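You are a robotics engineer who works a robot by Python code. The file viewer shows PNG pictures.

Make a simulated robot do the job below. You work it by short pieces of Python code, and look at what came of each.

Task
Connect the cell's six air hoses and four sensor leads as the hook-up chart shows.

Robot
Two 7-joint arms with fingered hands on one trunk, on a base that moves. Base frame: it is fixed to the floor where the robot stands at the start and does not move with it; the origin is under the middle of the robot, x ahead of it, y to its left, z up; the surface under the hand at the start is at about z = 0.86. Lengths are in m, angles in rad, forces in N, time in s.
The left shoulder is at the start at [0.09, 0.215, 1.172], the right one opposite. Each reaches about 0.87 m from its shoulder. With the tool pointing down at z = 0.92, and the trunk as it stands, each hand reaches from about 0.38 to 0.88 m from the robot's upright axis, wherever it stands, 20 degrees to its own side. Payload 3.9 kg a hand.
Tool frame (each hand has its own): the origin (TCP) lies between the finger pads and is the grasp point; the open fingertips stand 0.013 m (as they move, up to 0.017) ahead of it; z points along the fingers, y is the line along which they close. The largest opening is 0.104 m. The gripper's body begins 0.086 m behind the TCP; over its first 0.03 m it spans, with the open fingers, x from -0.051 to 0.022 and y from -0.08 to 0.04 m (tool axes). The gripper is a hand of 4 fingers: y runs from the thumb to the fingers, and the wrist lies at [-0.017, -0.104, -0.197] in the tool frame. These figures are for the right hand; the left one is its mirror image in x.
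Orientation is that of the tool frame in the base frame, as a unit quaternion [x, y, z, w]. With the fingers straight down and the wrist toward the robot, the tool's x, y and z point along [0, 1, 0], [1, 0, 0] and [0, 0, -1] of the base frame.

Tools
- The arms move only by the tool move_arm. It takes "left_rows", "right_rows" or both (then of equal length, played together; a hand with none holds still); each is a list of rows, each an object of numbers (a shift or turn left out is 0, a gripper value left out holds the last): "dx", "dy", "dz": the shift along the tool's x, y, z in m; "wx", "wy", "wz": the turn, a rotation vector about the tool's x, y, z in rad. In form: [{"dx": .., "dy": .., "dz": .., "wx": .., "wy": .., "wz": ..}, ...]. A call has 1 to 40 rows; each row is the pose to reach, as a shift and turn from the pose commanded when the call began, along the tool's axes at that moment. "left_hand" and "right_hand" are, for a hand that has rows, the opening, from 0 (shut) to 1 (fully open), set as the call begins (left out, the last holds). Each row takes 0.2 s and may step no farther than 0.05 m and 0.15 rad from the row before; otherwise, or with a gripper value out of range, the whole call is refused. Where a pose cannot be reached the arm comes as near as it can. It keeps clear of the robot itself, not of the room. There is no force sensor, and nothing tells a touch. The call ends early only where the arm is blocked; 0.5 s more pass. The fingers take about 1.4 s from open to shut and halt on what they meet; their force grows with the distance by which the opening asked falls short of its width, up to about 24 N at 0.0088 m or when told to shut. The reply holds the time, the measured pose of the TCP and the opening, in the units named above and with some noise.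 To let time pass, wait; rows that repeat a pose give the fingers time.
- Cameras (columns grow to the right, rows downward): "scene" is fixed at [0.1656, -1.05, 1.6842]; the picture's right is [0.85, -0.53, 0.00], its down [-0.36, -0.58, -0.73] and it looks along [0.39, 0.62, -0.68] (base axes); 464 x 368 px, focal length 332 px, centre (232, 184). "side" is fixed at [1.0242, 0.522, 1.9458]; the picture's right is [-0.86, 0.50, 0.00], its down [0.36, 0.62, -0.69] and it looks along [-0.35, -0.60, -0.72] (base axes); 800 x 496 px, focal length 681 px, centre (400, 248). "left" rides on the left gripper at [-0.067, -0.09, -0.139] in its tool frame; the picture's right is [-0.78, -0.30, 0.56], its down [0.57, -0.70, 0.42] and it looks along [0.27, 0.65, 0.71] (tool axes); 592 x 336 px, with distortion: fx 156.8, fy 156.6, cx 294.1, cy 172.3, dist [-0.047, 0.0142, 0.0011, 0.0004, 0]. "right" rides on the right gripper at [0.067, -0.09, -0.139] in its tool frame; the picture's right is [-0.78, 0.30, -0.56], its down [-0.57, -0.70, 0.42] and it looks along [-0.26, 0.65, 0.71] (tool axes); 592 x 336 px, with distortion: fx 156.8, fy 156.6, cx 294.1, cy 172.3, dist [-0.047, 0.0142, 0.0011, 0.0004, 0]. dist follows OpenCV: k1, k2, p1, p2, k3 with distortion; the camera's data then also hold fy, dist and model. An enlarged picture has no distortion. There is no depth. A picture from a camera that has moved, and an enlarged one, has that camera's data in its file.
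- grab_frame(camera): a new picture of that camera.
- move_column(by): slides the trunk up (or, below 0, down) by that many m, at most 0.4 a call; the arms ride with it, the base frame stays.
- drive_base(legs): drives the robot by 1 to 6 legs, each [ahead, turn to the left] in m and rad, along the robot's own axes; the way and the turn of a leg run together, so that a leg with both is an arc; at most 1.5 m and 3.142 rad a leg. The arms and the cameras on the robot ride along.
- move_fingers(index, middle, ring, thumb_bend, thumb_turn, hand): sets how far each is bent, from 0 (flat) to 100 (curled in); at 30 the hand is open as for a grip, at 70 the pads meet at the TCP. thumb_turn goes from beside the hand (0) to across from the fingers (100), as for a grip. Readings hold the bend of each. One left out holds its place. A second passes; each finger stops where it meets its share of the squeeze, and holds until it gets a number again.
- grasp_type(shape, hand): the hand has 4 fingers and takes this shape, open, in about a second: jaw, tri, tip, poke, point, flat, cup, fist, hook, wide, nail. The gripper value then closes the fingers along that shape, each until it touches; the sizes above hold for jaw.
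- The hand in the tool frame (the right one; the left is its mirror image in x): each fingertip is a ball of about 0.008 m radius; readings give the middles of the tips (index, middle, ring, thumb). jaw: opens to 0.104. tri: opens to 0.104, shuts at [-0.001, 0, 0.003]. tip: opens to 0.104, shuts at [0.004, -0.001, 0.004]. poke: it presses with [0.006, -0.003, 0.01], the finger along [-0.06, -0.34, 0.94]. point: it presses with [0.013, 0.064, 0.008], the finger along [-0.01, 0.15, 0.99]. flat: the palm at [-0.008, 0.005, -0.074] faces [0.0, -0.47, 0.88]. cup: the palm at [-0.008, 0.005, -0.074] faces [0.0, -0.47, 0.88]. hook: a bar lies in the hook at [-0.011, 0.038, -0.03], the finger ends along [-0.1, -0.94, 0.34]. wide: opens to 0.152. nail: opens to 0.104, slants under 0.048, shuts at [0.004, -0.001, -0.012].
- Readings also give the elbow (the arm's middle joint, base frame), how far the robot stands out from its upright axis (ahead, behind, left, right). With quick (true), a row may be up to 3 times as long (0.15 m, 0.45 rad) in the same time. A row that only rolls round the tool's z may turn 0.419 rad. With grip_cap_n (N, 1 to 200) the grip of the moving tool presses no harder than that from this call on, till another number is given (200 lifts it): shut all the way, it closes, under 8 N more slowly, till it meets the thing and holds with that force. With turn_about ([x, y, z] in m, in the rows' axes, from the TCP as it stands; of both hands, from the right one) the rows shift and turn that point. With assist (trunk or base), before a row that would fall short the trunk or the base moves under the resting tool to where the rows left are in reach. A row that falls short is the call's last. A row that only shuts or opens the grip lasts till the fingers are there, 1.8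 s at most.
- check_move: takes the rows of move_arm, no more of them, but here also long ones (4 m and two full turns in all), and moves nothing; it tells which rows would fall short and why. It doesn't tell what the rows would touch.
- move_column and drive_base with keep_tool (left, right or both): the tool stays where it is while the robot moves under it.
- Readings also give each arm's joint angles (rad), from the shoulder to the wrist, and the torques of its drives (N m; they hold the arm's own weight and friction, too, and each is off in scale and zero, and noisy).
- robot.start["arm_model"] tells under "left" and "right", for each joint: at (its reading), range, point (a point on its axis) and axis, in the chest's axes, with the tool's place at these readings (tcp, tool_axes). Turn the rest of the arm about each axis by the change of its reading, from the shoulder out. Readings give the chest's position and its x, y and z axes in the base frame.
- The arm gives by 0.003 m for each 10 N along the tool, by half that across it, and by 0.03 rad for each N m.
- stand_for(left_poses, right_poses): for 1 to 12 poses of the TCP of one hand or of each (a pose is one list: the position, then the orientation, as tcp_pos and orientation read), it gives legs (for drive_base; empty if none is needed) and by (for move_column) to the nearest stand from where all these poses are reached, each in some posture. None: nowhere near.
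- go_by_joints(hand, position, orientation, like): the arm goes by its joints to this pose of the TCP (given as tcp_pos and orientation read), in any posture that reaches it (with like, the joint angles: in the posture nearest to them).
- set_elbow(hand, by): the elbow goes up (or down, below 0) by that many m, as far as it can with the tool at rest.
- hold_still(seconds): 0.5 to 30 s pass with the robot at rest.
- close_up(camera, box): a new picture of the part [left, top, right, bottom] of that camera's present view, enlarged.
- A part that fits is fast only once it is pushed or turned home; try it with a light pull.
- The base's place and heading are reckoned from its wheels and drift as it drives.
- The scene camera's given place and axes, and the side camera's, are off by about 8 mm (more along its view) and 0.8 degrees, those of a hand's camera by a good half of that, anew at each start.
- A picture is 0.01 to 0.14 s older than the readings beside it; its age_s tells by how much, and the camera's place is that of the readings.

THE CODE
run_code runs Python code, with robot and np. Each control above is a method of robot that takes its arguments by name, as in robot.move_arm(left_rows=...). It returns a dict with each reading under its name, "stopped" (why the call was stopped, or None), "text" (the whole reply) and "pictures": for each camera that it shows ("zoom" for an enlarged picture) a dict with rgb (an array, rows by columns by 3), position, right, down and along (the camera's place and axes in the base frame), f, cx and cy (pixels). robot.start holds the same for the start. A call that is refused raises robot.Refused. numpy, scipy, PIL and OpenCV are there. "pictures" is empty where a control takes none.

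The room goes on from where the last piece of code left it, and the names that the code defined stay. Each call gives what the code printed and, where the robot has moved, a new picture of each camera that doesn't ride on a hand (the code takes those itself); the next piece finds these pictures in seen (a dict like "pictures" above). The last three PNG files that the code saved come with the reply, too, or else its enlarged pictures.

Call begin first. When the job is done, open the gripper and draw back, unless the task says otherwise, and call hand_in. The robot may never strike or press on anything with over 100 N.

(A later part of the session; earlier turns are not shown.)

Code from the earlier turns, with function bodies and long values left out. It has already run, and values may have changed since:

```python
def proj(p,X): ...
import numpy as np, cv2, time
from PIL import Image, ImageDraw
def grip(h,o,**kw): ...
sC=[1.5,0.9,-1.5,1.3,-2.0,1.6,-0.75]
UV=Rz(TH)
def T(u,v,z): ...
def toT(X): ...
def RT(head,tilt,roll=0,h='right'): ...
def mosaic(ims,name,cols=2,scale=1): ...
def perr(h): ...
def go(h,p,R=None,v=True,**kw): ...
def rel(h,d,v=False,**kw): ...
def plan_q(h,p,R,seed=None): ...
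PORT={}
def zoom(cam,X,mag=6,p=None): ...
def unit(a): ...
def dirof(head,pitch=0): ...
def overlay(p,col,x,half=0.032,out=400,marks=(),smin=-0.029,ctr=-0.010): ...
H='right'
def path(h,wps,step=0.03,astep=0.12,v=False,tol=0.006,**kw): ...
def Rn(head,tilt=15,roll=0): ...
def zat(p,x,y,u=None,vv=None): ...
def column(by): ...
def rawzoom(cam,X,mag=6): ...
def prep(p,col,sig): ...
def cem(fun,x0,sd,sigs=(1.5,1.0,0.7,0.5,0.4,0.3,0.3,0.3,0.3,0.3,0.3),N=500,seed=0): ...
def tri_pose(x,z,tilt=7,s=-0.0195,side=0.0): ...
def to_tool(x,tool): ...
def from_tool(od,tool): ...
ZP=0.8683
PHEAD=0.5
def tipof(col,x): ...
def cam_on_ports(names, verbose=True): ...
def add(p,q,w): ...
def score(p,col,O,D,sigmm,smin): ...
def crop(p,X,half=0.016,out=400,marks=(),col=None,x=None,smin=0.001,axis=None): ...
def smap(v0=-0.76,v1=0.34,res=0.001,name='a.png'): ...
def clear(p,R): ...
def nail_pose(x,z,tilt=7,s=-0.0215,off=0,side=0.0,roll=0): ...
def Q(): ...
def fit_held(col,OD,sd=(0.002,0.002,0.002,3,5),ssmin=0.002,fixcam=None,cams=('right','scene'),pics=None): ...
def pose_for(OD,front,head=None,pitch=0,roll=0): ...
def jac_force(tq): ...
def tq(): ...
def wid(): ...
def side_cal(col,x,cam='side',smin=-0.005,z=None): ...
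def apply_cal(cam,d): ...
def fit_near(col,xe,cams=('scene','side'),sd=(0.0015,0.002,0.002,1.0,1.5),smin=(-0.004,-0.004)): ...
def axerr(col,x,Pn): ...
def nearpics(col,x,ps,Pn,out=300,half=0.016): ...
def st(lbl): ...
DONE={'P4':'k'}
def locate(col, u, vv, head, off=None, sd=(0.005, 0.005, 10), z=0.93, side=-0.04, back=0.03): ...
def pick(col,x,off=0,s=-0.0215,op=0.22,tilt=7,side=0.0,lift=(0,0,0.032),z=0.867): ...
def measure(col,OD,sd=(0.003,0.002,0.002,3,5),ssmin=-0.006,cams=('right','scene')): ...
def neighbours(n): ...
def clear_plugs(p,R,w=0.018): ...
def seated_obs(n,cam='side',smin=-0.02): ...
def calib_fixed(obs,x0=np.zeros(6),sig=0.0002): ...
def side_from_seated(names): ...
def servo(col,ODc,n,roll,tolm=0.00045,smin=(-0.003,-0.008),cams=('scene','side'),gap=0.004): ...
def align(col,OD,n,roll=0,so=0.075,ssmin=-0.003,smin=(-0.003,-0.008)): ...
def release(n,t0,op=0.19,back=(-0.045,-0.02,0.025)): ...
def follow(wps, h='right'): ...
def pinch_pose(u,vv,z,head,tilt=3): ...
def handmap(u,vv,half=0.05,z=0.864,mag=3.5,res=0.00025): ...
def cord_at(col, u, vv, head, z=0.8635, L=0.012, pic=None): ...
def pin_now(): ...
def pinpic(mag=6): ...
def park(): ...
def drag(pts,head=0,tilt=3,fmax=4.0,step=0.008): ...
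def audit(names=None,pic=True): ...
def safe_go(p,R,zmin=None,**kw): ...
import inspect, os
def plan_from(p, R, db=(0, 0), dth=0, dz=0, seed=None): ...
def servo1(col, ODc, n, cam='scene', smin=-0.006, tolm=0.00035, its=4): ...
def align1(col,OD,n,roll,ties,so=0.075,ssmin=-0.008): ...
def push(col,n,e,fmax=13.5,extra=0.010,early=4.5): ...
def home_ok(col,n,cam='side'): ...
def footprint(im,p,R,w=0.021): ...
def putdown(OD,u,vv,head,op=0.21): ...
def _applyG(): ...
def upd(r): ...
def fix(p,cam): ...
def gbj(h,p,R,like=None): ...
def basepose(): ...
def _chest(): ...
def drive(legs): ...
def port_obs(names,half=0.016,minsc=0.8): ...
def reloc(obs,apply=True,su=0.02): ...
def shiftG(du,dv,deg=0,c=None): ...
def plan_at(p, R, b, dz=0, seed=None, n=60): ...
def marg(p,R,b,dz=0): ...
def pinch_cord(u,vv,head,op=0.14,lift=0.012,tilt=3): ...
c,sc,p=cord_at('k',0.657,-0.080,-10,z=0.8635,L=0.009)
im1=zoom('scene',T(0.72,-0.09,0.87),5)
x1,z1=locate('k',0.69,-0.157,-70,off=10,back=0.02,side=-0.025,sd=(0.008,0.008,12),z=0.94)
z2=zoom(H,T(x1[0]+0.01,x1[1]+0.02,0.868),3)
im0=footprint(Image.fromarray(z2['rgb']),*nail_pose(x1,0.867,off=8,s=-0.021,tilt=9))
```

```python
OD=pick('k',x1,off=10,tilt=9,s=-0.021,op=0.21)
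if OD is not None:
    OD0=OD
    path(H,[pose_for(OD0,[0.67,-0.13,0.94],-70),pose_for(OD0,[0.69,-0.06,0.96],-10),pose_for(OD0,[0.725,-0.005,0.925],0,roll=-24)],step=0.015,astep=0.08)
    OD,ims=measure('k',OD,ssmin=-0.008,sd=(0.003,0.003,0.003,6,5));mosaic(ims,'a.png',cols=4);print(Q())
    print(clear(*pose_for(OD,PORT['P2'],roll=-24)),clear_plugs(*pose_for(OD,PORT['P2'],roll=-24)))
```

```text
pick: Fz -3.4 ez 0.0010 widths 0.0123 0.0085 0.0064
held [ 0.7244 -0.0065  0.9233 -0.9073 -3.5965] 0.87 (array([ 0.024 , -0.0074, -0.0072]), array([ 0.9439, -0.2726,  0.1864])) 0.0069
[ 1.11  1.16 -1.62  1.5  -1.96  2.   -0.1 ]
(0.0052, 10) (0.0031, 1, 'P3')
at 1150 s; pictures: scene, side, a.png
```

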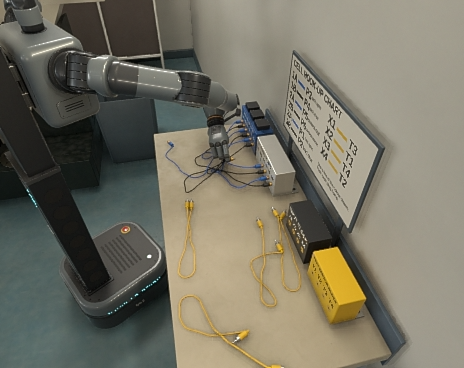

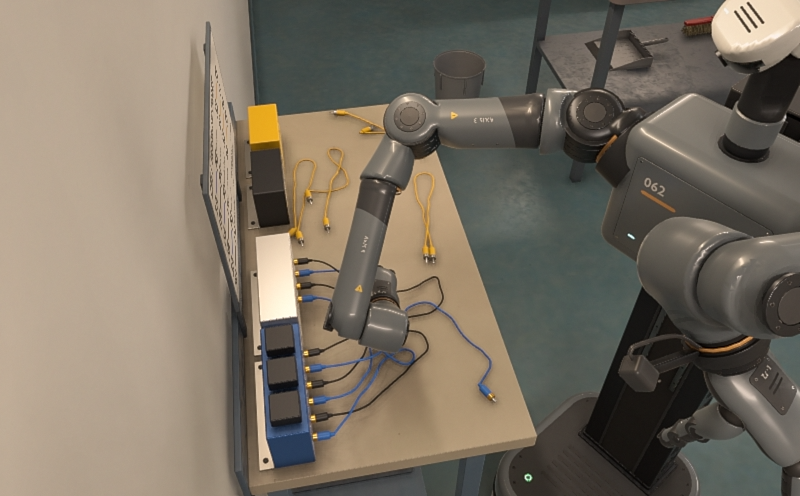

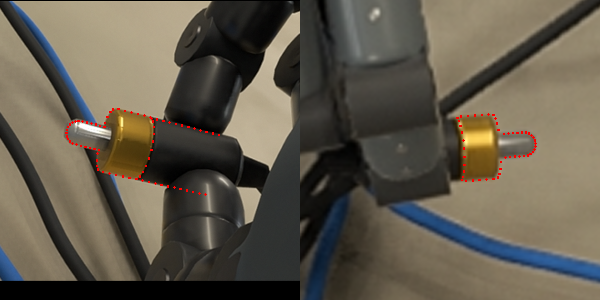

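```python
r=upd(robot.set_elbow(hand=H,by=0.06));print(Q(),perr(H))
ODc,e=align1('k',OD,'P2',-23,['P1','P2'],so=0.09,ssmin=-0.007)
```

```text
[ 1.51  1.04 -2.21  1.48 -1.62  1.73 -0.04] (array([ 0.0002, -0.0012,  0.0006]), array([ 0.0031, -0.0011, -0.003 ]))
clear (0.0052, 10) (0.0025, 1, 'P3')
ports ['P2'] shift [-0.0001  0.     -0.0001] [-0.      0.0001  0.0001] res 0.00
standoff [ 0.739  -0.0054  0.9015  2.0365 -0.7377] 0.83 (array([ 0.0238, -0.0085, -0.0078]), array([ 0.9355, -0.2996,  0.1873])) 0.0067 [ 1.46  1.   -2.2   1.42 -1.67  1.66 -0.  ]
near1 0.8 [-1.16  0.35  0.42] [-5.16  0.36  0.42]
near1 0.81 [ 0.2  -0.01 -0.01] [-4.96  0.06  0.07]
at 1156 s; pictures: scene, side, a.png
```

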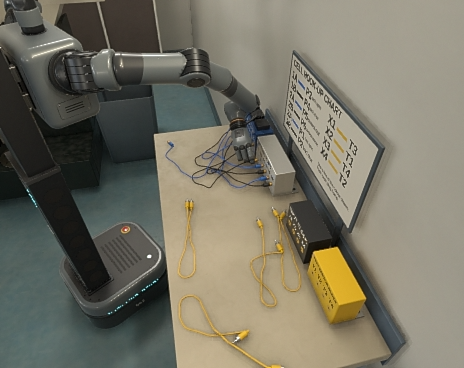

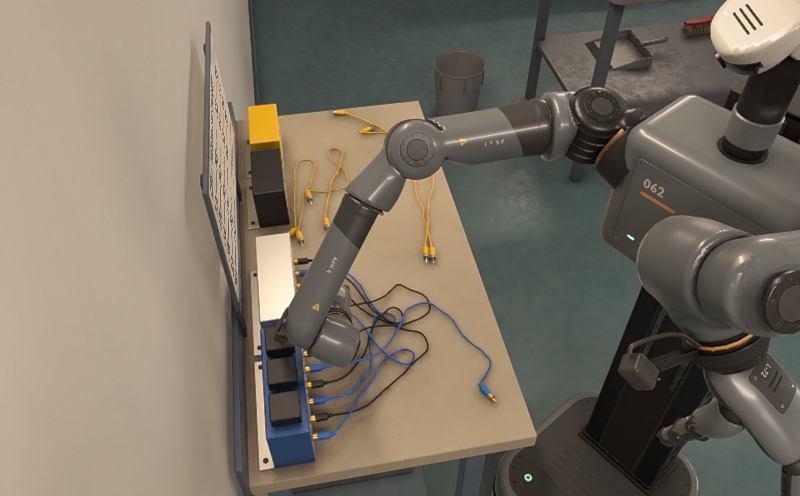

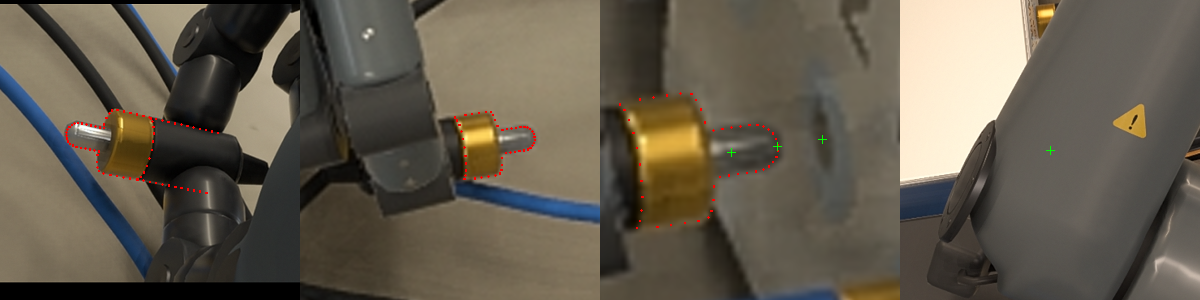

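```python
t0=push('k','P2',e)
if t0 is not None: print(home_ok('k','P2','scene'))
```

```text
push -3:-0.0 -1:0.0 1:1.1 3:2.1 5:3.7 7:4.6 9:6.9 11:8.4 13:8.5 15:8.7 17:10.8 19:12.6 F [12.6 -0.2 -1.6] [-0.0075 -0.0019  0.0002] 0.0057
collar vs port [ 0.31 -0.17 -0.07] 0.62
True
at 1162 s; pictures: scene, side, b.png
```

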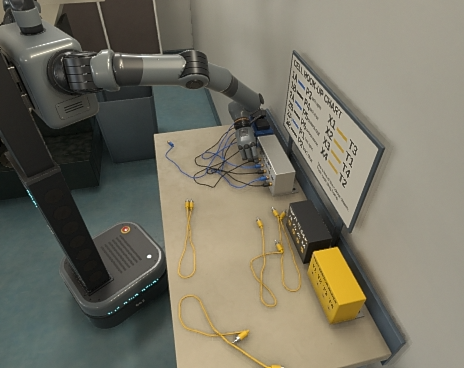

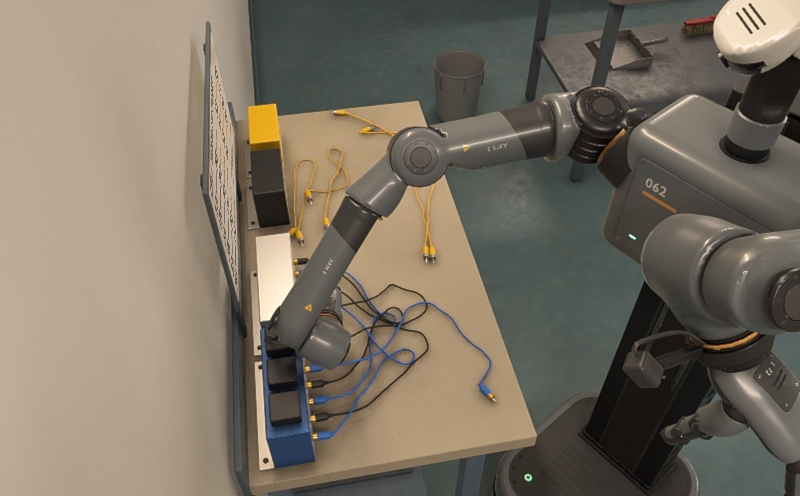

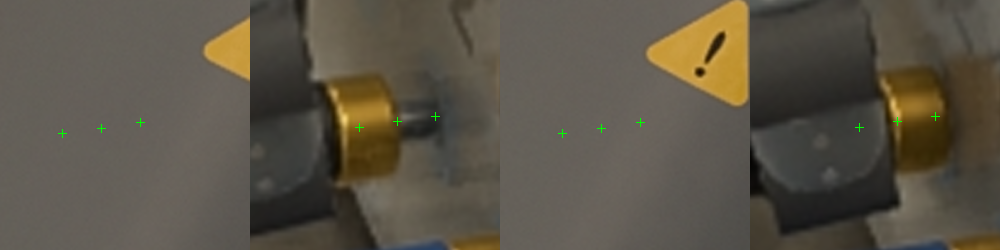

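```python
release('P2',t0,back=(-0.045,0.0,0.02));DONE['P2']='k'
path(H,[(T(0.72,-0.08,1.02),RT(0,8,0)),(T(0.74,-0.32,1.06),RT(-5,10,0))],step=0.03)
audit();os.replace('a.png','b.png');smap(-0.30,0.32,0.0007)
```

```text
pull [5.4, 3.2, 1.6, -0.9, -2.7]
P4 [-0.06  0.05 -0.05] 0.78
1B [-0.2  -0.56  0.32] 0.78
P5 [-0.16 -0.35  0.31] 0.81
2A [ 0.15 -0.37  0.24] 0.82
P6 [-0.08  0.03 -0.03] 0.81
2B [ 0.15 -0.09  0.07] 0.78
P3 [-0.16 -0.01 -0.  ] 0.8
1A [ 0.09  0.02 -0.01] 0.83
3A [ 0.15 -0.15  0.11] 0.81
3B [-0.37 -0.48  0.32] 0.79
P2 [-0.27 -0.28  0.21] 0.79
at 1174 s; pictures: scene, side, c.png, b.png, a.png
```

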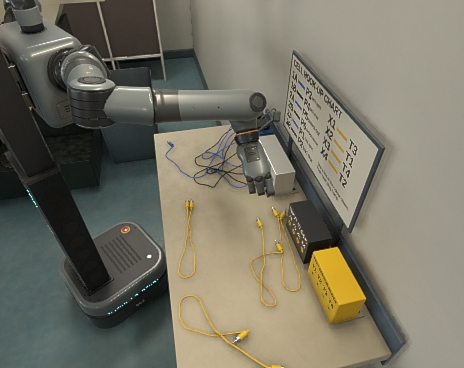

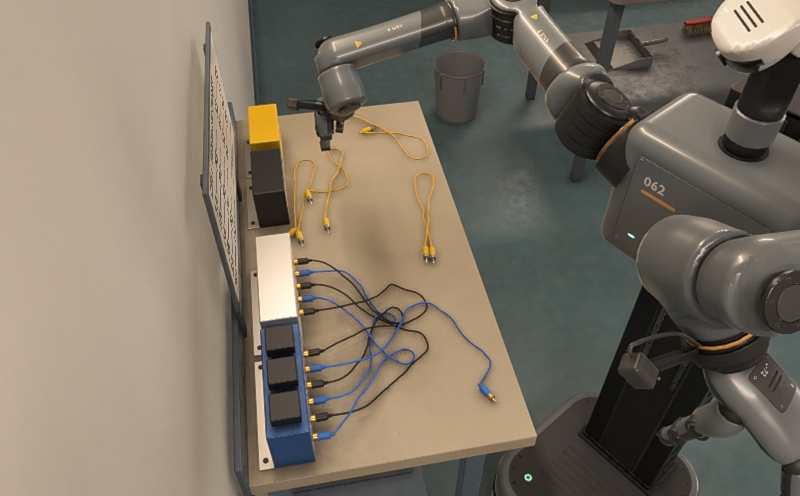

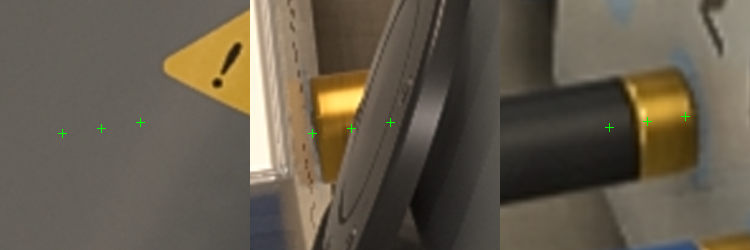

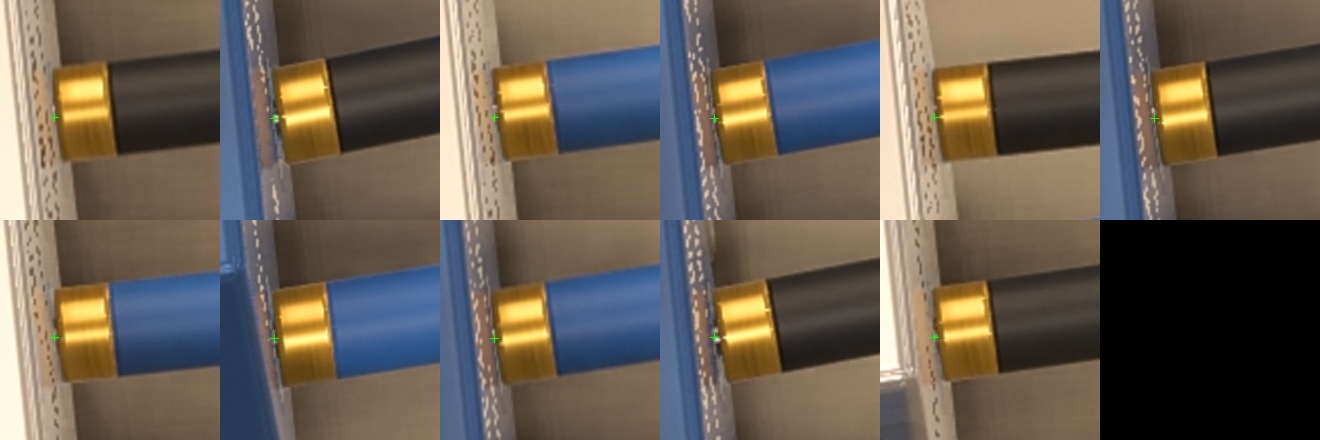

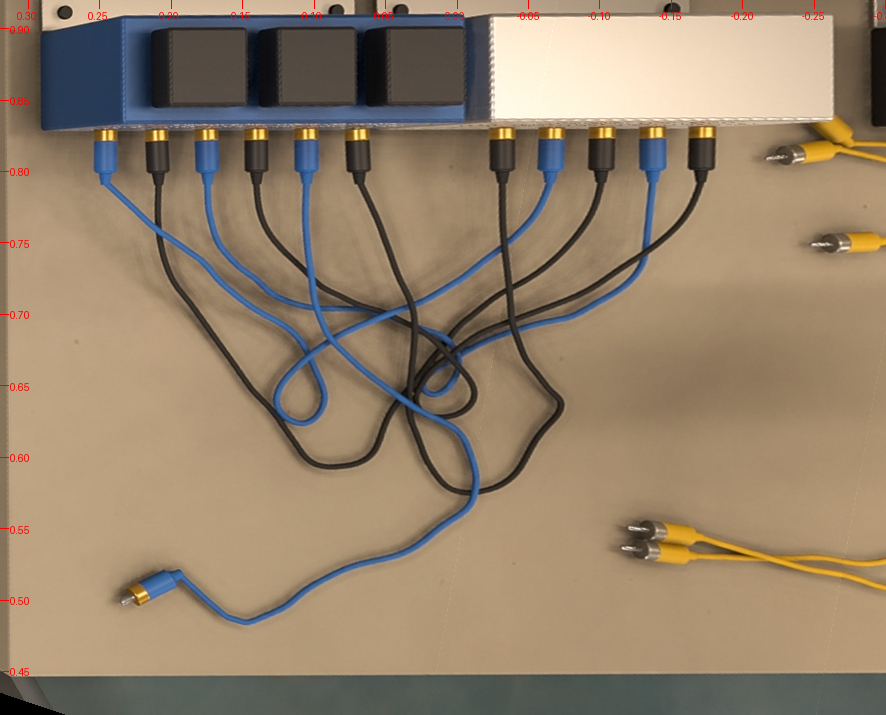

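```python
for dz in (0,0.04,0.08):
  for off in (4,10):
    for seed in (sC,[0.8,1.3,-1.5,2.4,-2.7,1.0,-1.2]):
        q,e_,m,_=plan_at(*nail_pose([0.503,0.227,ZP,118,0],0.867,off=off,tilt=8),basepose(),dz,seed);print(dz,off,np.round(q,2),round(e_,4),round(m,2))
```

```text
0 4 [ 1.25  1.14 -1.93  2.36 -2.86  1.19 -0.93] 0.0124 0.0
0 4 [ 1.03  1.22 -1.71  2.37 -2.86  1.19 -1.1 ] 0.0177 0.0
0 10 [ 0.87  1.29 -1.55  2.37 -2.86  1.09 -1.28] 0.0211 0.0
0 10 [ 0.59  1.3  -1.26  2.37 -2.86  1.09 -1.45] 0.0187 0.0
0.04 4 [ 1.41  0.88 -2.19  2.23 -2.86  1.18 -0.65] 0.0255 0.0
0.04 4 [ 1.23  1.02 -2.01  2.25 -2.86  1.18 -0.84] 0.0362 0.0
0.04 10 [ 1.    1.16 -1.78  2.27 -2.86  1.08 -1.12] 0.051 0.0
0.04 10 [ 0.61  1.22 -1.37  2.27 -2.86  1.06 -1.39] 0.0499 0.0
0.08 4 [ 1.49  0.58 -2.38  2.09 -2.86  1.16 -0.35] 0.0236 0.0
0.08 4 [ 1.42  0.68 -2.31  2.1  -2.86  1.16 -0.47] 0.0332 0.0
0.08 10 [ 1.33  0.83 -2.21  2.13 -2.86  1.1  -0.67] 0.0628 0.0
0.08 10 [ 0.78  1.12 -1.63  2.16 -2.86  1.04 -1.2 ] 0.0754 0.0
at 1174 s; pictures: none, as the robot has not moved
```

```python
src='''
ODt=(np.array([0.0242,-0.0076,-0.0082]),unit(np.array([0.945,-0.28,0.165])))
def reseat(n,roll,fmax=10,op=0.22,back=(-0.045,-0.02,0.025)):
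    col=DONE[n];Pn=PORT[n];nn=toT(dirof(PHEAD));p,R=pose_for(ODt,Pn-0.001*nn,roll=roll);up=-R[:,2]
    grip(H,op);safe_go(p+0.03*up-UV@(0.05*nn)+[0,0,0.02],R,zmin=0.97);go(H,p+0.028*up-UV@(0.008*nn),R,step=0.012,v=False)
    d,sc,z=side_cal(col,np.r_[Pn,PHEAD,0],H,-0.024);print('seen at',np.round(toT(d)*1e3,2),round(sc,2))
    if sc>0.55 and np.linalg.norm(d)<0.004: p=p+d
    t0=tq();go(H,p+0.008*up-UV@(0.002*nn),R,step=0.005,v=False);go(H,p,R,step=0.003,v=False);print('F',np.round(jac_force(tq()-t0),1))
    t0=tq();grip(H,0.0,grip_cap_n=5);grip(H,0.0,grip_cap_n=24);print('width',wid(),np.round(jac_force(tq()-t0),1));log=[]
    for k in range(6):
        rel(H,0.002*nn,tol=0.016);F=jac_force(tq()-t0);log.append(round(float(F[0]),1))
        if F[0]>fmax or wid()<0.003: break
    print('press',log,wid());rel(H,-0.0015*len(log)*nn,step=0.003,tol=0.016)
    grip(H,0.19);up=toT(up);rel(H,up*0.006-0.002*nn,step=0.004,tol=0.01);rel(H,up*0.02-0.006*nn,step=0.008,tol=0.01);rel(H,back)
'''
open('lib25.py','w').write(src);exec(src)
path(H,[(T(0.70,-0.05,1.02),RT(-5,8,0))],step=0.03)
reseat('3B',25)
path(H,[(T(0.66,0.10,0.99),RT(0,8,0)),pinch_pose(0.50,0.16,0.94,40,4)],step=0.03)
audit(['3A','3B','P2'])
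```

```text
seen at [-4.1  -1.1   0.66] 0.49
F [ 0.1 -0.1  0.9]
width 0.0071 [-1.3 -0.1  0.4]
press [1.5, 4.1, 7.3, 8.9, 11.9] 0.006
3A [ 0.19 -0.12  0.09] 0.81
3B [ 0.03 -0.02  0.01] 0.8
P2 [-0.25 -0.28  0.21] 0.78
at 1196 s; pictures: scene, side, a.png
```

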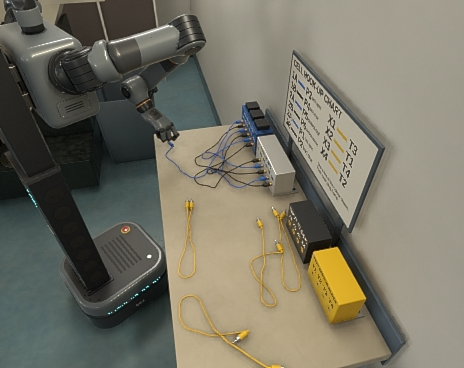

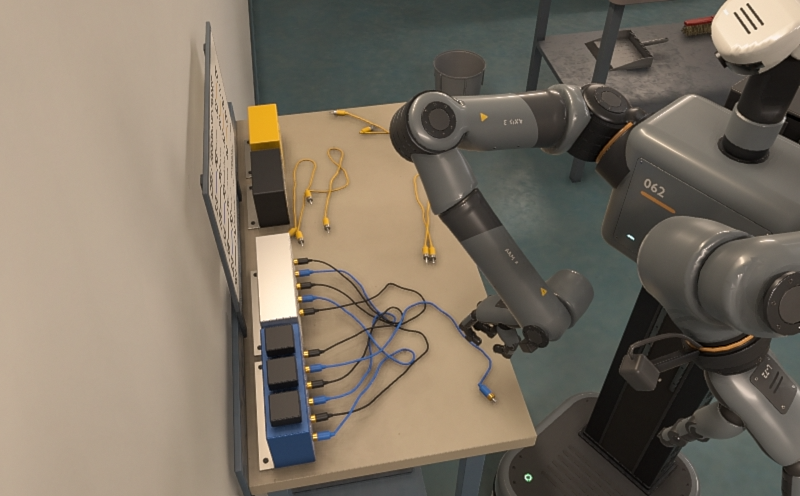

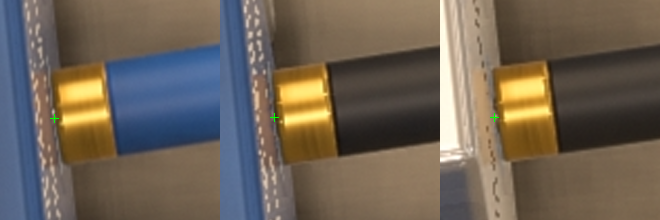

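```python
c,sc,p=cord_at('b',0.497,0.168,55,z=0.8635,L=0.009);print(c,sc,plan_q(H,*pinch_pose(c[0],c[1],0.867,45,4))[:3])
pinch_cord(c[0],c[1],45,op=0.13,tilt=4,lift=0.02)
im0=pinpic(3)
drag([(0.51,0.175,0.93),(0.57,0.21,0.945)],head=25,tilt=4,step=0.012,fmax=6)
drag([(0.645,0.24,0.945)],head=0,tilt=4,step=0.012,fmax=6)
mosaic([im0,pinpic(3),zoom('scene',T(0.66,0.24,0.9),6)],'a.png',cols=3)
```

```text
[0.4971 0.1679 0.8635] 0.9672259232577156 (array([ 1.4916,  0.6889, -2.0681,  2.0856, -2.0496,  1.5142,  0.0538]), np.float64(4.449557262054371e-16), np.float64(0.4276341858411876))
Fz -1.5036535700154436 [-0.0002 -0.0013  0.0017]
width 0.0017 [ 0.0078  0.0062 -0.012   0.0013 -0.0111 -0.0131]
width 0.0 [ 0.0074  0.003  -0.0109  0.0016 -0.0097 -0.0129]
(0.51, 0.175, 0.93) dF [0.  0.9 0.7] err [ 0.7 -0.2  1. ] [ 1.63  0.8  -2.01  2.08 -1.72  1.54  0.15]
(0.57, 0.21, 0.945) dF [0.7 1.5 1.6] err [-1.2 -3.4  1.4] [ 1.66  0.83 -1.98  1.92 -1.68  1.55 -0.06]
(0.645, 0.24, 0.945) dF [0.6 0.6 2.7] err [ 0.1 -2.7  1. ] [ 1.58  0.77 -1.92  1.47 -1.46  1.61 -0.08]
at 1207 s; pictures: scene, side, a.png
```

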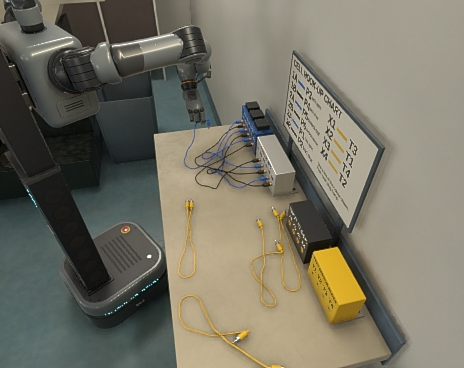

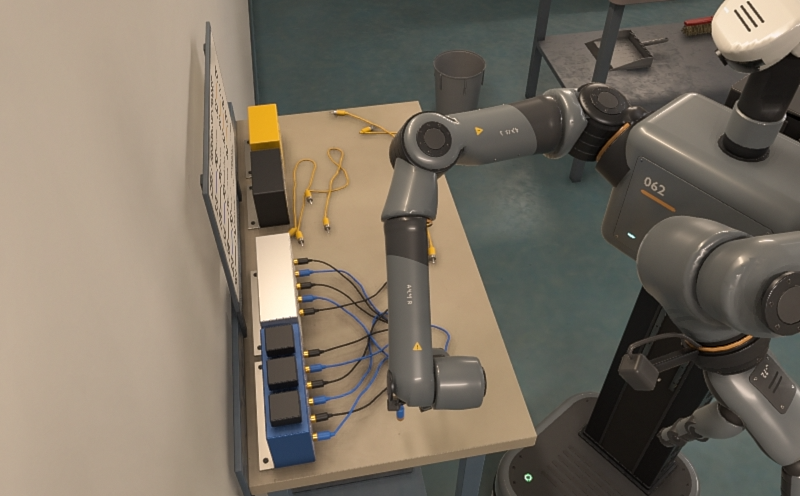

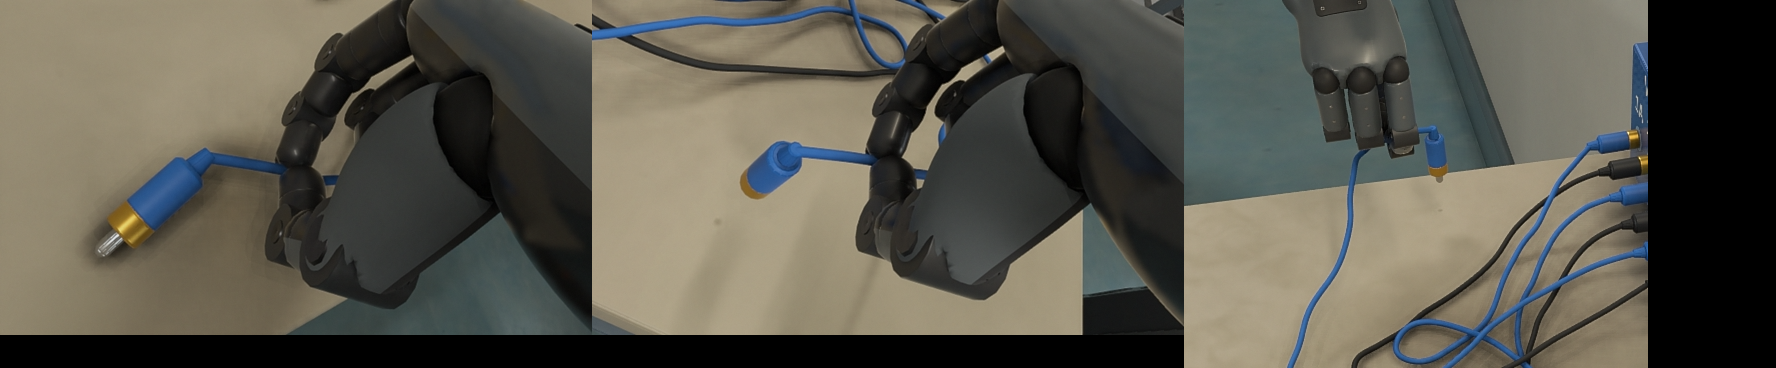

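```python
path(H,[pinch_pose(*pt,0,4) for pt in [(0.645,0.24,0.918),(0.63,0.239,0.912),(0.612,0.238,0.902),(0.597,0.237,0.888),(0.587,0.236,0.876),(0.584,0.236,0.870)]],step=0.007)
grip(H,0.21,grip_cap_n=5);rel(H,[0,0,0.015],step=0.005);rel(H,[0,0,0.03])
x1,z1=locate('b',0.655,0.245,8,off=10,back=0.02,side=-0.025,sd=(0.008,0.008,20))
z2=zoom(H,T(x1[0]-0.01,x1[1],0.868),3)
FP=z2;im0=footprint(Image.fromarray(z2['rgb']),*nail_pose(x1,0.867,off=10,s=-0.021,tilt=9))
mosaic([im0,overlay(z1,'b',x1,out=336)],'a.png')
```

```text
located [0.6527 0.2449 0.8683 1.5977 0.    ] 0.94 [ 1.61  0.78 -1.99  1.69 -1.62  1.55  0.12]
at 1216 s; pictures: scene, side, a.png
```

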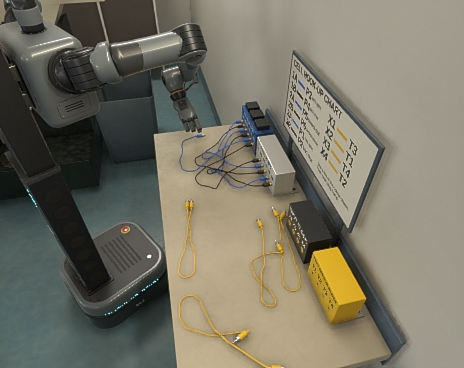

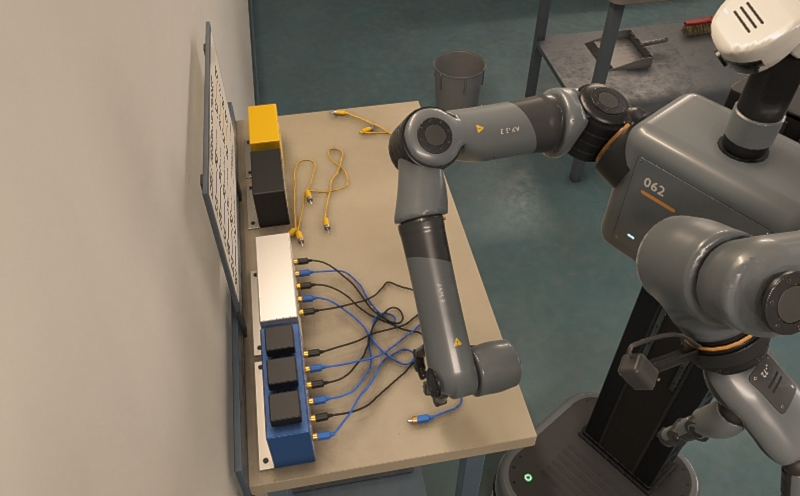

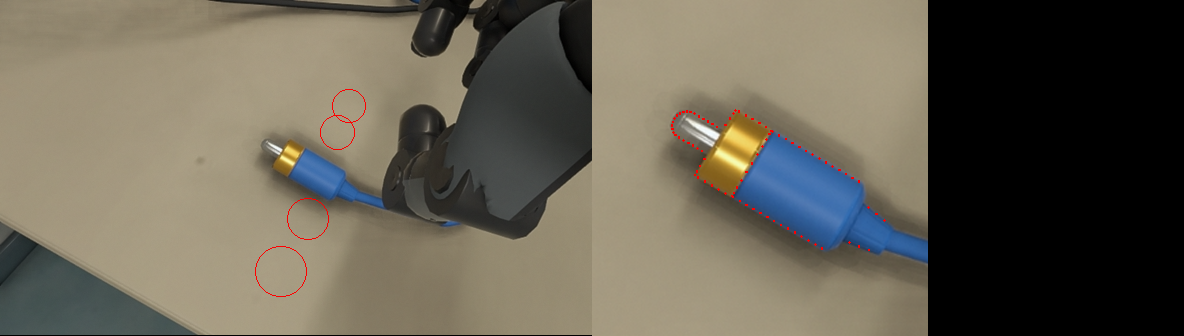

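```python
OD=pick('b',x1,off=10,tilt=9,s=-0.021,op=0.21)
if OD is not None:
    OD0=OD
    path(H,[pose_for(OD0,[0.65,0.22,0.95],0),pose_for(OD0,[0.68,0.10,0.97],0),pose_for(OD0,[0.725,0.03,0.925],0,roll=-22)],step=0.015,astep=0.08)
    OD,ims=measure('b',OD,ssmin=-0.008,sd=(0.003,0.003,0.003,6,5));mosaic(ims,'a.png',cols=4);print(Q())
    for r in (-19,-20,-21,-22,-23,-24): print(r,clear(*pose_for(OD,PORT['P1'],roll=r)),clear_plugs(*pose_for(OD,PORT['P1'],roll=r)),clear_plugs(*pose_for(OD,PORT['P1'],roll=r),w=0.022),round(plan_q(H,*pose_for(OD,PORT['P1']+[0.01,0,0],roll=r))[2],2))
```

```text
pick: Fz -1.7 ez 0.0017 widths 0.0116 0.0075 0.0058
held [ 0.7249  0.0293  0.9217  2.0225 -3.401 ] 0.83 (array([ 0.0237, -0.0086, -0.0067]), array([ 0.9357, -0.3117,  0.1653])) 0.0048
[ 1.48  0.99 -2.13  1.44 -1.61  1.76 -0.03]
-19 (0.0021, 10) (0.0012, 1, 'P2') (0.0012, 20, 'P2') 0.29
-20 (0.0021, 10) (0.0018, 1, 'P2') (0.0017, 20, 'P2') 0.28
-21 (0.0021, 10) (0.0024, 1, 'P2') (0.0022, 20, 'P2') 0.27
-22 (0.0021, 10) (0.003, 1, 'P2') (0.0019, 7, '3B') 0.26
-23 (0.0021, 10) (0.0029, 7, '3B') (0.0014, 7, '3B') 0.25
-24 (0.0021, 10) (0.0025, 7, '3B') (0.001, 7, '3B') 0.24
at 1227 s; pictures: scene, side, a.png
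```

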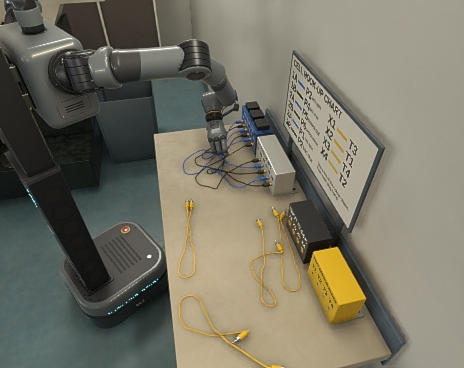

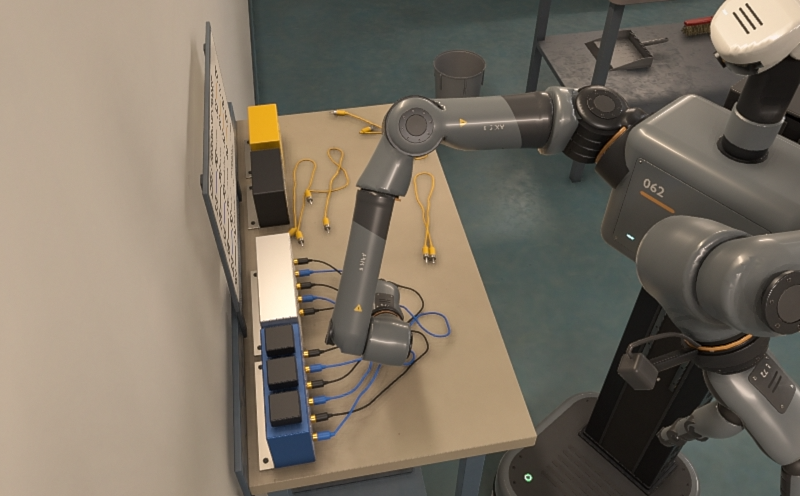

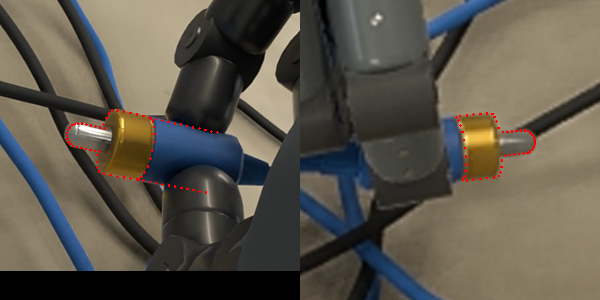

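```python
ODc,e=align1('b',OD,'P1',-21.5,['P1'],so=0.09,ssmin=-0.007);print(wid())
```

```text
clear (0.0021, 10) (0.0027, 1, 'P2')
ports ['P1'] shift [-0.0002 -0.0001  0.    ] [ 0.     -0.0001 -0.0002] res 0.00
standoff [ 0.7396  0.0273  0.9021  0.2589 -0.1912] 0.82 (array([ 0.024 , -0.009 , -0.0074]), array([ 0.9363, -0.3074,  0.1699])) 0.0048 [ 1.44  0.95 -2.12  1.35 -1.62  1.71 -0.  ]
near1 0.84 [-1.73 -0.01  0.01] [-5.73  0.    0.01]
0.0048
at 1231 s; pictures: scene, side, a.png
```

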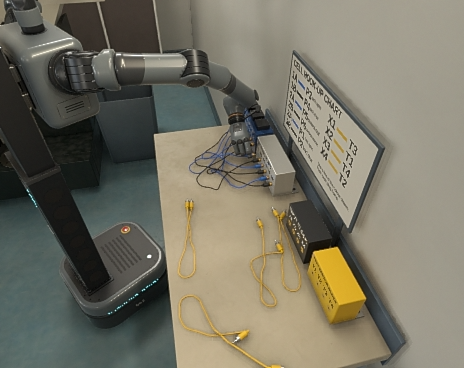

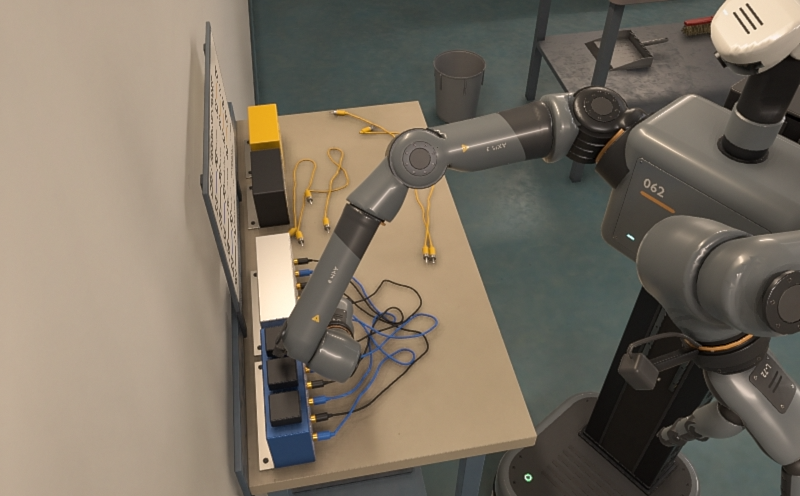

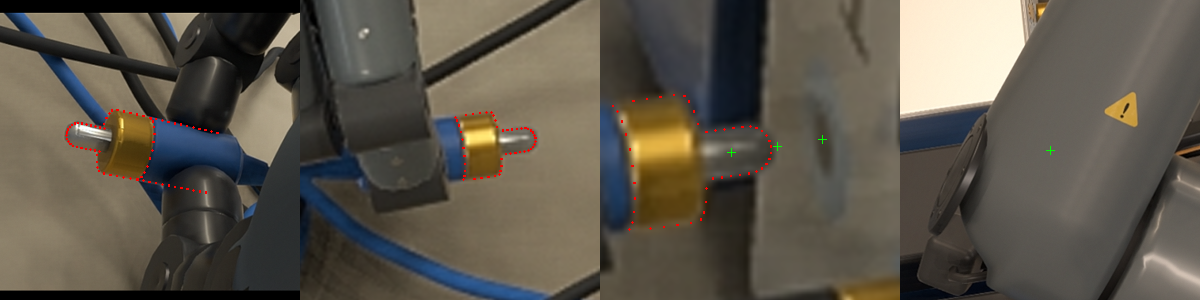

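```python
t0=push('b','P1',e)
if t0 is not None: print(home_ok('b','P1','scene'))
```

```text
push -4:0.0 -2:0.3 0:0.5 2:2.1 4:3.6 6:4.5 8:6.2 10:8.6 12:7.2 14:7.5 16:10.8 18:12.7 19:12.8 F [12.8  1.4 -0.5] [-0.0077 -0.0027  0.0007] 0.0047
collar vs port [ 0.61 -0.09  0.13] 0.46
True
at 1239 s; pictures: scene, side, b.png
```

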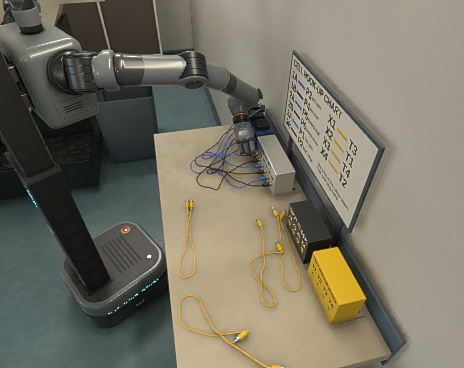

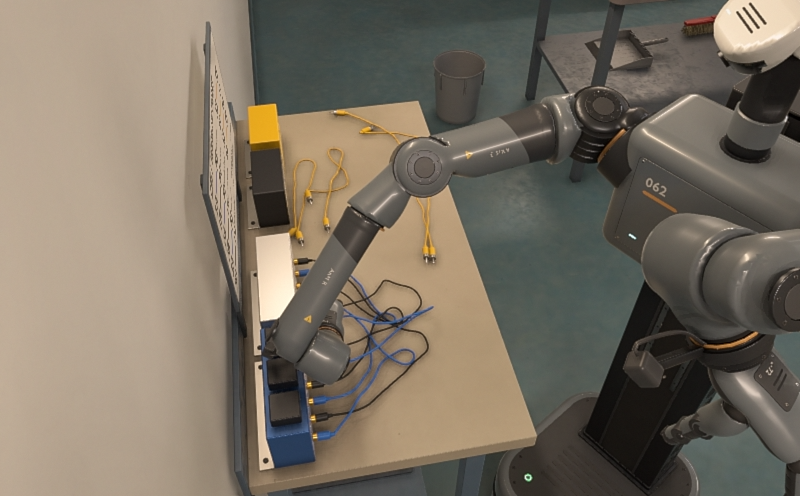

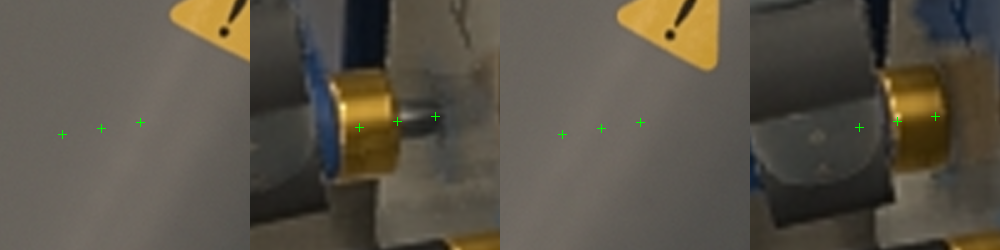

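```python
release('P1',t0,op=0.18,back=(-0.035,-0.005,0.03));DONE['P1']='b'
path(H,[(T(0.72,-0.08,1.02),RT(0,8,0)),(T(0.74,-0.32,1.06),RT(-5,10,0))],step=0.03)
audit()
```

```text
pull [2.4, -0.1, -2.0]
P4 [-0.1   0.03 -0.03] 0.78
1B [-0.21 -0.51  0.29] 0.78
P5 [-0.16 -0.35  0.31] 0.81
2A [ 0.16 -0.38  0.24] 0.82
P6 [-0.08  0.04 -0.04] 0.81
2B [ 0.14 -0.09  0.06] 0.78
P3 [-0.14  0.01 -0.01] 0.8
1A [ 0.07  0.02 -0.01] 0.83
3A [ 0.15 -0.12  0.09] 0.81
3B [-0.02 -0.    0.  ] 0.78
P2 [-0.27 -0.27  0.21] 0.78
P1 [ 0.11 -0.6   0.47] 0.81
at 1248 s; pictures: scene, side, c.png, a.png
```

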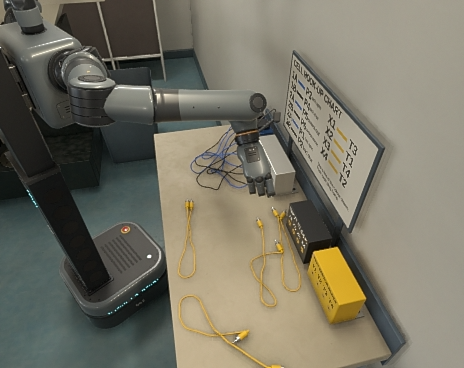

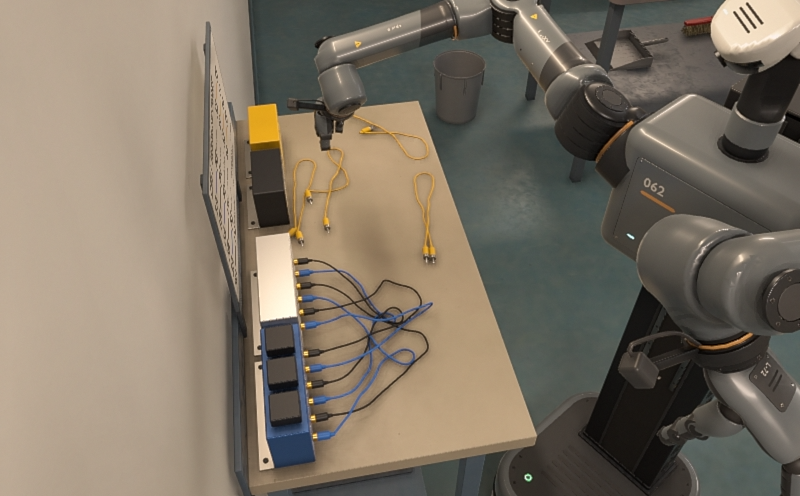

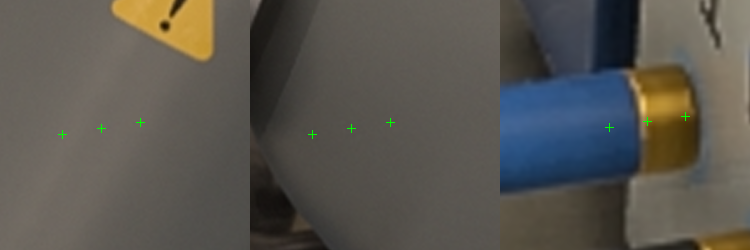

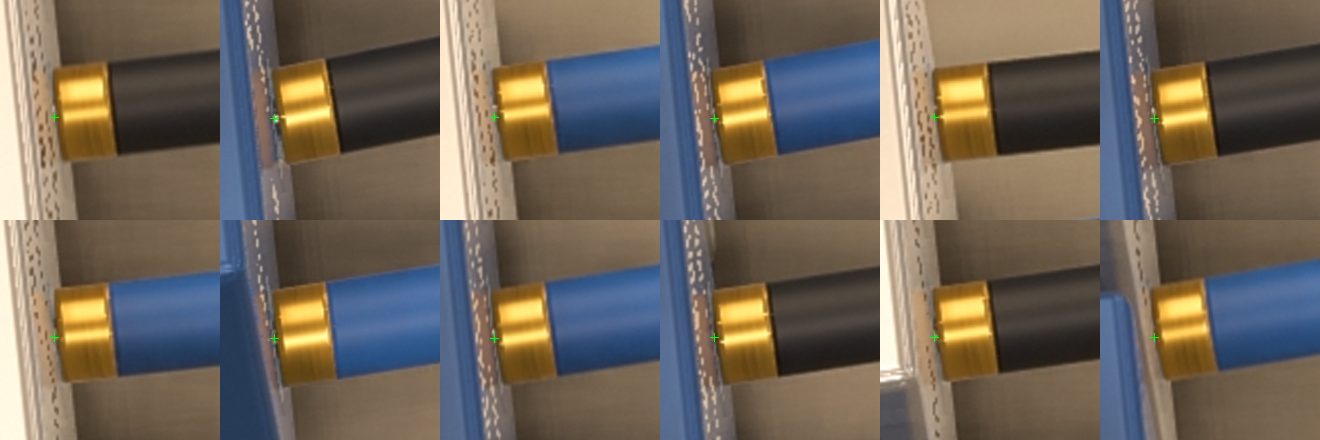

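```python
def lean(n,cams=('scene','side')):
    x,sc,ps=fit_near(DONE[n],np.r_[PORT[n],PHEAD,0],cams=cams,sd=(0.001,0.001,0.001,4,4),smin=(-0.024,-0.024));print(n,np.round((x[:3]-PORT[n])*1e3,2),np.round(x[3:],1),sc);return [overlay(p,DONE[n],x,half=0.025,out=250,smin=-0.024) for p in ps]
ims=[]
for n in ['1A','1B','2A','2B','3A','3B','P1','P2','P3','P4','P5','P6']:
    i=lean(n)
    if n in('1B','P1'): ims+=i
mosaic(ims,'a.png',cols=4)
```

```text
1A [-0.17 -0.66 -0.93] [-0.2  0.6] [0.05, 0.85]
1B [-0.56 -0.16  0.38] [ 1.3 -1.6] [0.21, 0.8]
2A [ 0.17 -1.5  -2.14] [3.7 2.7] [0.25, 0.84]
2B [-0.06  2.09  3.23] [2.5 2.4] [0.45, 0.79]
3A [ 0.2  -1.39 -1.84] [3.7 4.4] [0.11, 0.82]
3B [-0.21  0.55  0.83] [1.6 2. ] [0.38, 0.8]
P1 [-0.14 -0.33  0.28] [2.7 0. ] [0.12, 0.84]
P2 [-0.65  1.12  2.  ] [0.6 0.3] [0.2, 0.8]
P3 [-1.   -0.1   0.29] [-5.1 -4. ] [0.05, 0.84]
P4 [-0.56 -0.14  0.09] [-1.8 -1.4] [0.06, 0.8]
P5 [-0.58 -0.15  0.46] [-0.9 -1.9] [0.13, 0.83]
P6 [-0.62 -0.18 -0.05] [-1.3 -0.4] [0.19, 0.84]
at 1248 s; pictures: a.png
```

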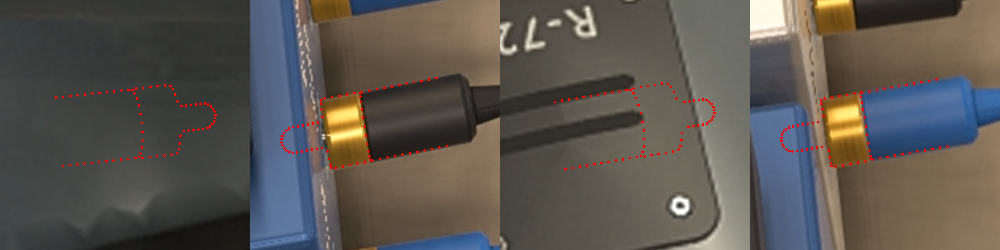

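```python
path(H,[(T(0.53,-0.30,1.0),RT(-60,8))],step=0.03)
ims=[]
for n in ['1A','1B','2A','2B','3A','3B','P1','P2','P3','P4','P5','P6']:
    i=lean(n)
    if n in('1B','P1'): ims+=i
mosaic(ims,'a.png',cols=4)
```

```text
1A [-0.19 -0.12 -0.06] [0.5 1.3] [0.77, 0.85]
1B [-0.35 -0.3   0.18] [2.8 0.9] [0.74, 0.79]
2A [-0.01 -0.03  0.31] [2.3 0.7] [0.74, 0.84]
2B [-0.21  0.07 -0.05] [ 1.1 -0.4] [0.68, 0.79]
3A [-0.08  0.02  0.09] [1.4 0.3] [0.74, 0.83]
3B [-0.17 -0.05  0.02] [0.9 1. ] [0.72, 0.8]
P1 [-0.15 -0.26  0.41] [ 1.5 -1.5] [0.83, 0.84]
P2 [-0.25 -0.54  0.03] [1.1 1.2] [0.78, 0.79]
P3 [-0.23 -0.25  0.28] [-0.5  1.9] [0.83, 0.82]
P4 [-0.08 -0.36  0.36] [-0.9  1.4] [0.77, 0.79]
P5 [-0.14 -0.36  0.18] [1.7 0.7] [0.83, 0.83]
P6 [-0.28 -0.06  0.04] [-0.4  0.3] [0.77, 0.84]
at 1250 s; pictures: scene, side, a.png
```

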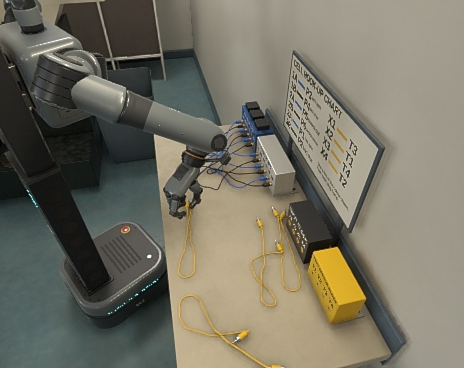

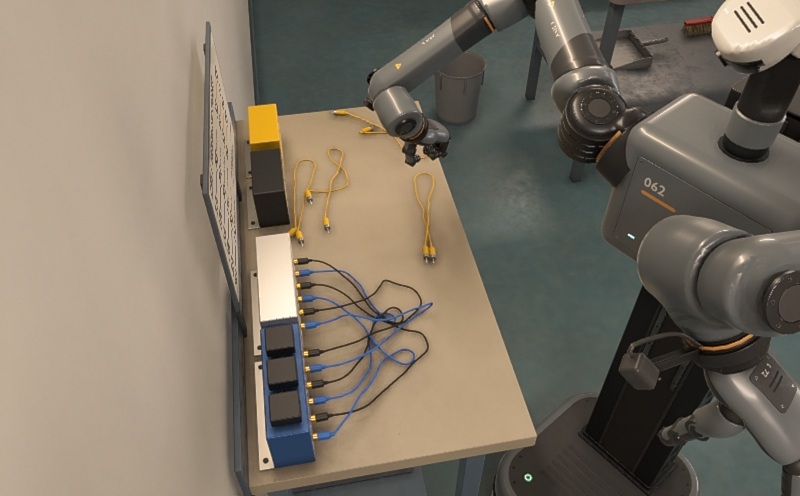

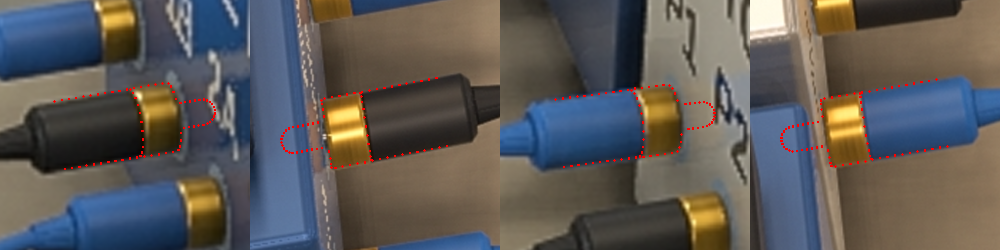

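```python
print({k:np.round(v,4).tolist() for k,v in PORT.items()})
def facemap(p,u,v0,v1,z0=0.86,z1=0.99,res=0.0003):
    A,B=np.meshgrid(np.arange(v1,v0,-res),np.arange(z1,z0,-res));X=np.stack([np.full(A.size,u),A.ravel(),B.ravel()],1)@UV.T
    uv=proj(p,X).astype(np.float32).reshape(A.shape+(2,));im=Image.fromarray(cv2.remap(p['rgb'],uv[...,0]-.5,uv[...,1]-.5,cv2.INTER_CUBIC));dr=ImageDraw.Draw(im)
    for v in np.arange(np.ceil(v0/0.02)*0.02,v1,0.02): x=(v1-v)/res;dr.line([x,0,x,8],fill='red');dr.text((x-12,10),'%.2f'%v,fill='red')
    for zz in np.arange(0.87,z1,0.01): y=(z1-zz)/res;dr.line([0,y,8,y],fill='red');dr.text((10,y-5),'%.2f'%zz,fill='red')
    return im
za=zoom('scene',T(0.833,-0.375,0.91),5);zb=zoom('scene',T(0.834,-0.56,0.91),4.5)
mosaic([facemap(za,0.8325,-0.47,-0.28),facemap(zb,0.834,-0.66,-0.47)],'a.png')
```

```text
{'1A': [0.8272, 0.2631, 0.9011], '1B': [0.8275, 0.2292, 0.9011], '2A': [0.8278, 0.1953, 0.9011], '2B': [0.8281, 0.1614, 0.9011], '3A': [0.8284, 0.1275, 0.9011], '3B': [0.8287, 0.0936, 0.9011], 'P1': [0.8293, 0.0293, 0.9011], 'P2': [0.8296, -0.0046, 0.9011], 'P3': [0.8299, -0.0385, 0.9011], 'P4': [0.8302, -0.0724, 0.9011], 'P5': [0.8305, -0.1063, 0.9011], 'P6': [0.8308, -0.1402, 0.9011], 'X1': [0.83, -0.324, 0.905], 'X2': [0.83, -0.357, 0.905], 'X3': [0.83, -0.39, 0.905], 'X4': [0.83, -0.423, 0.905]}
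at 1250 s; pictures: a.png
```

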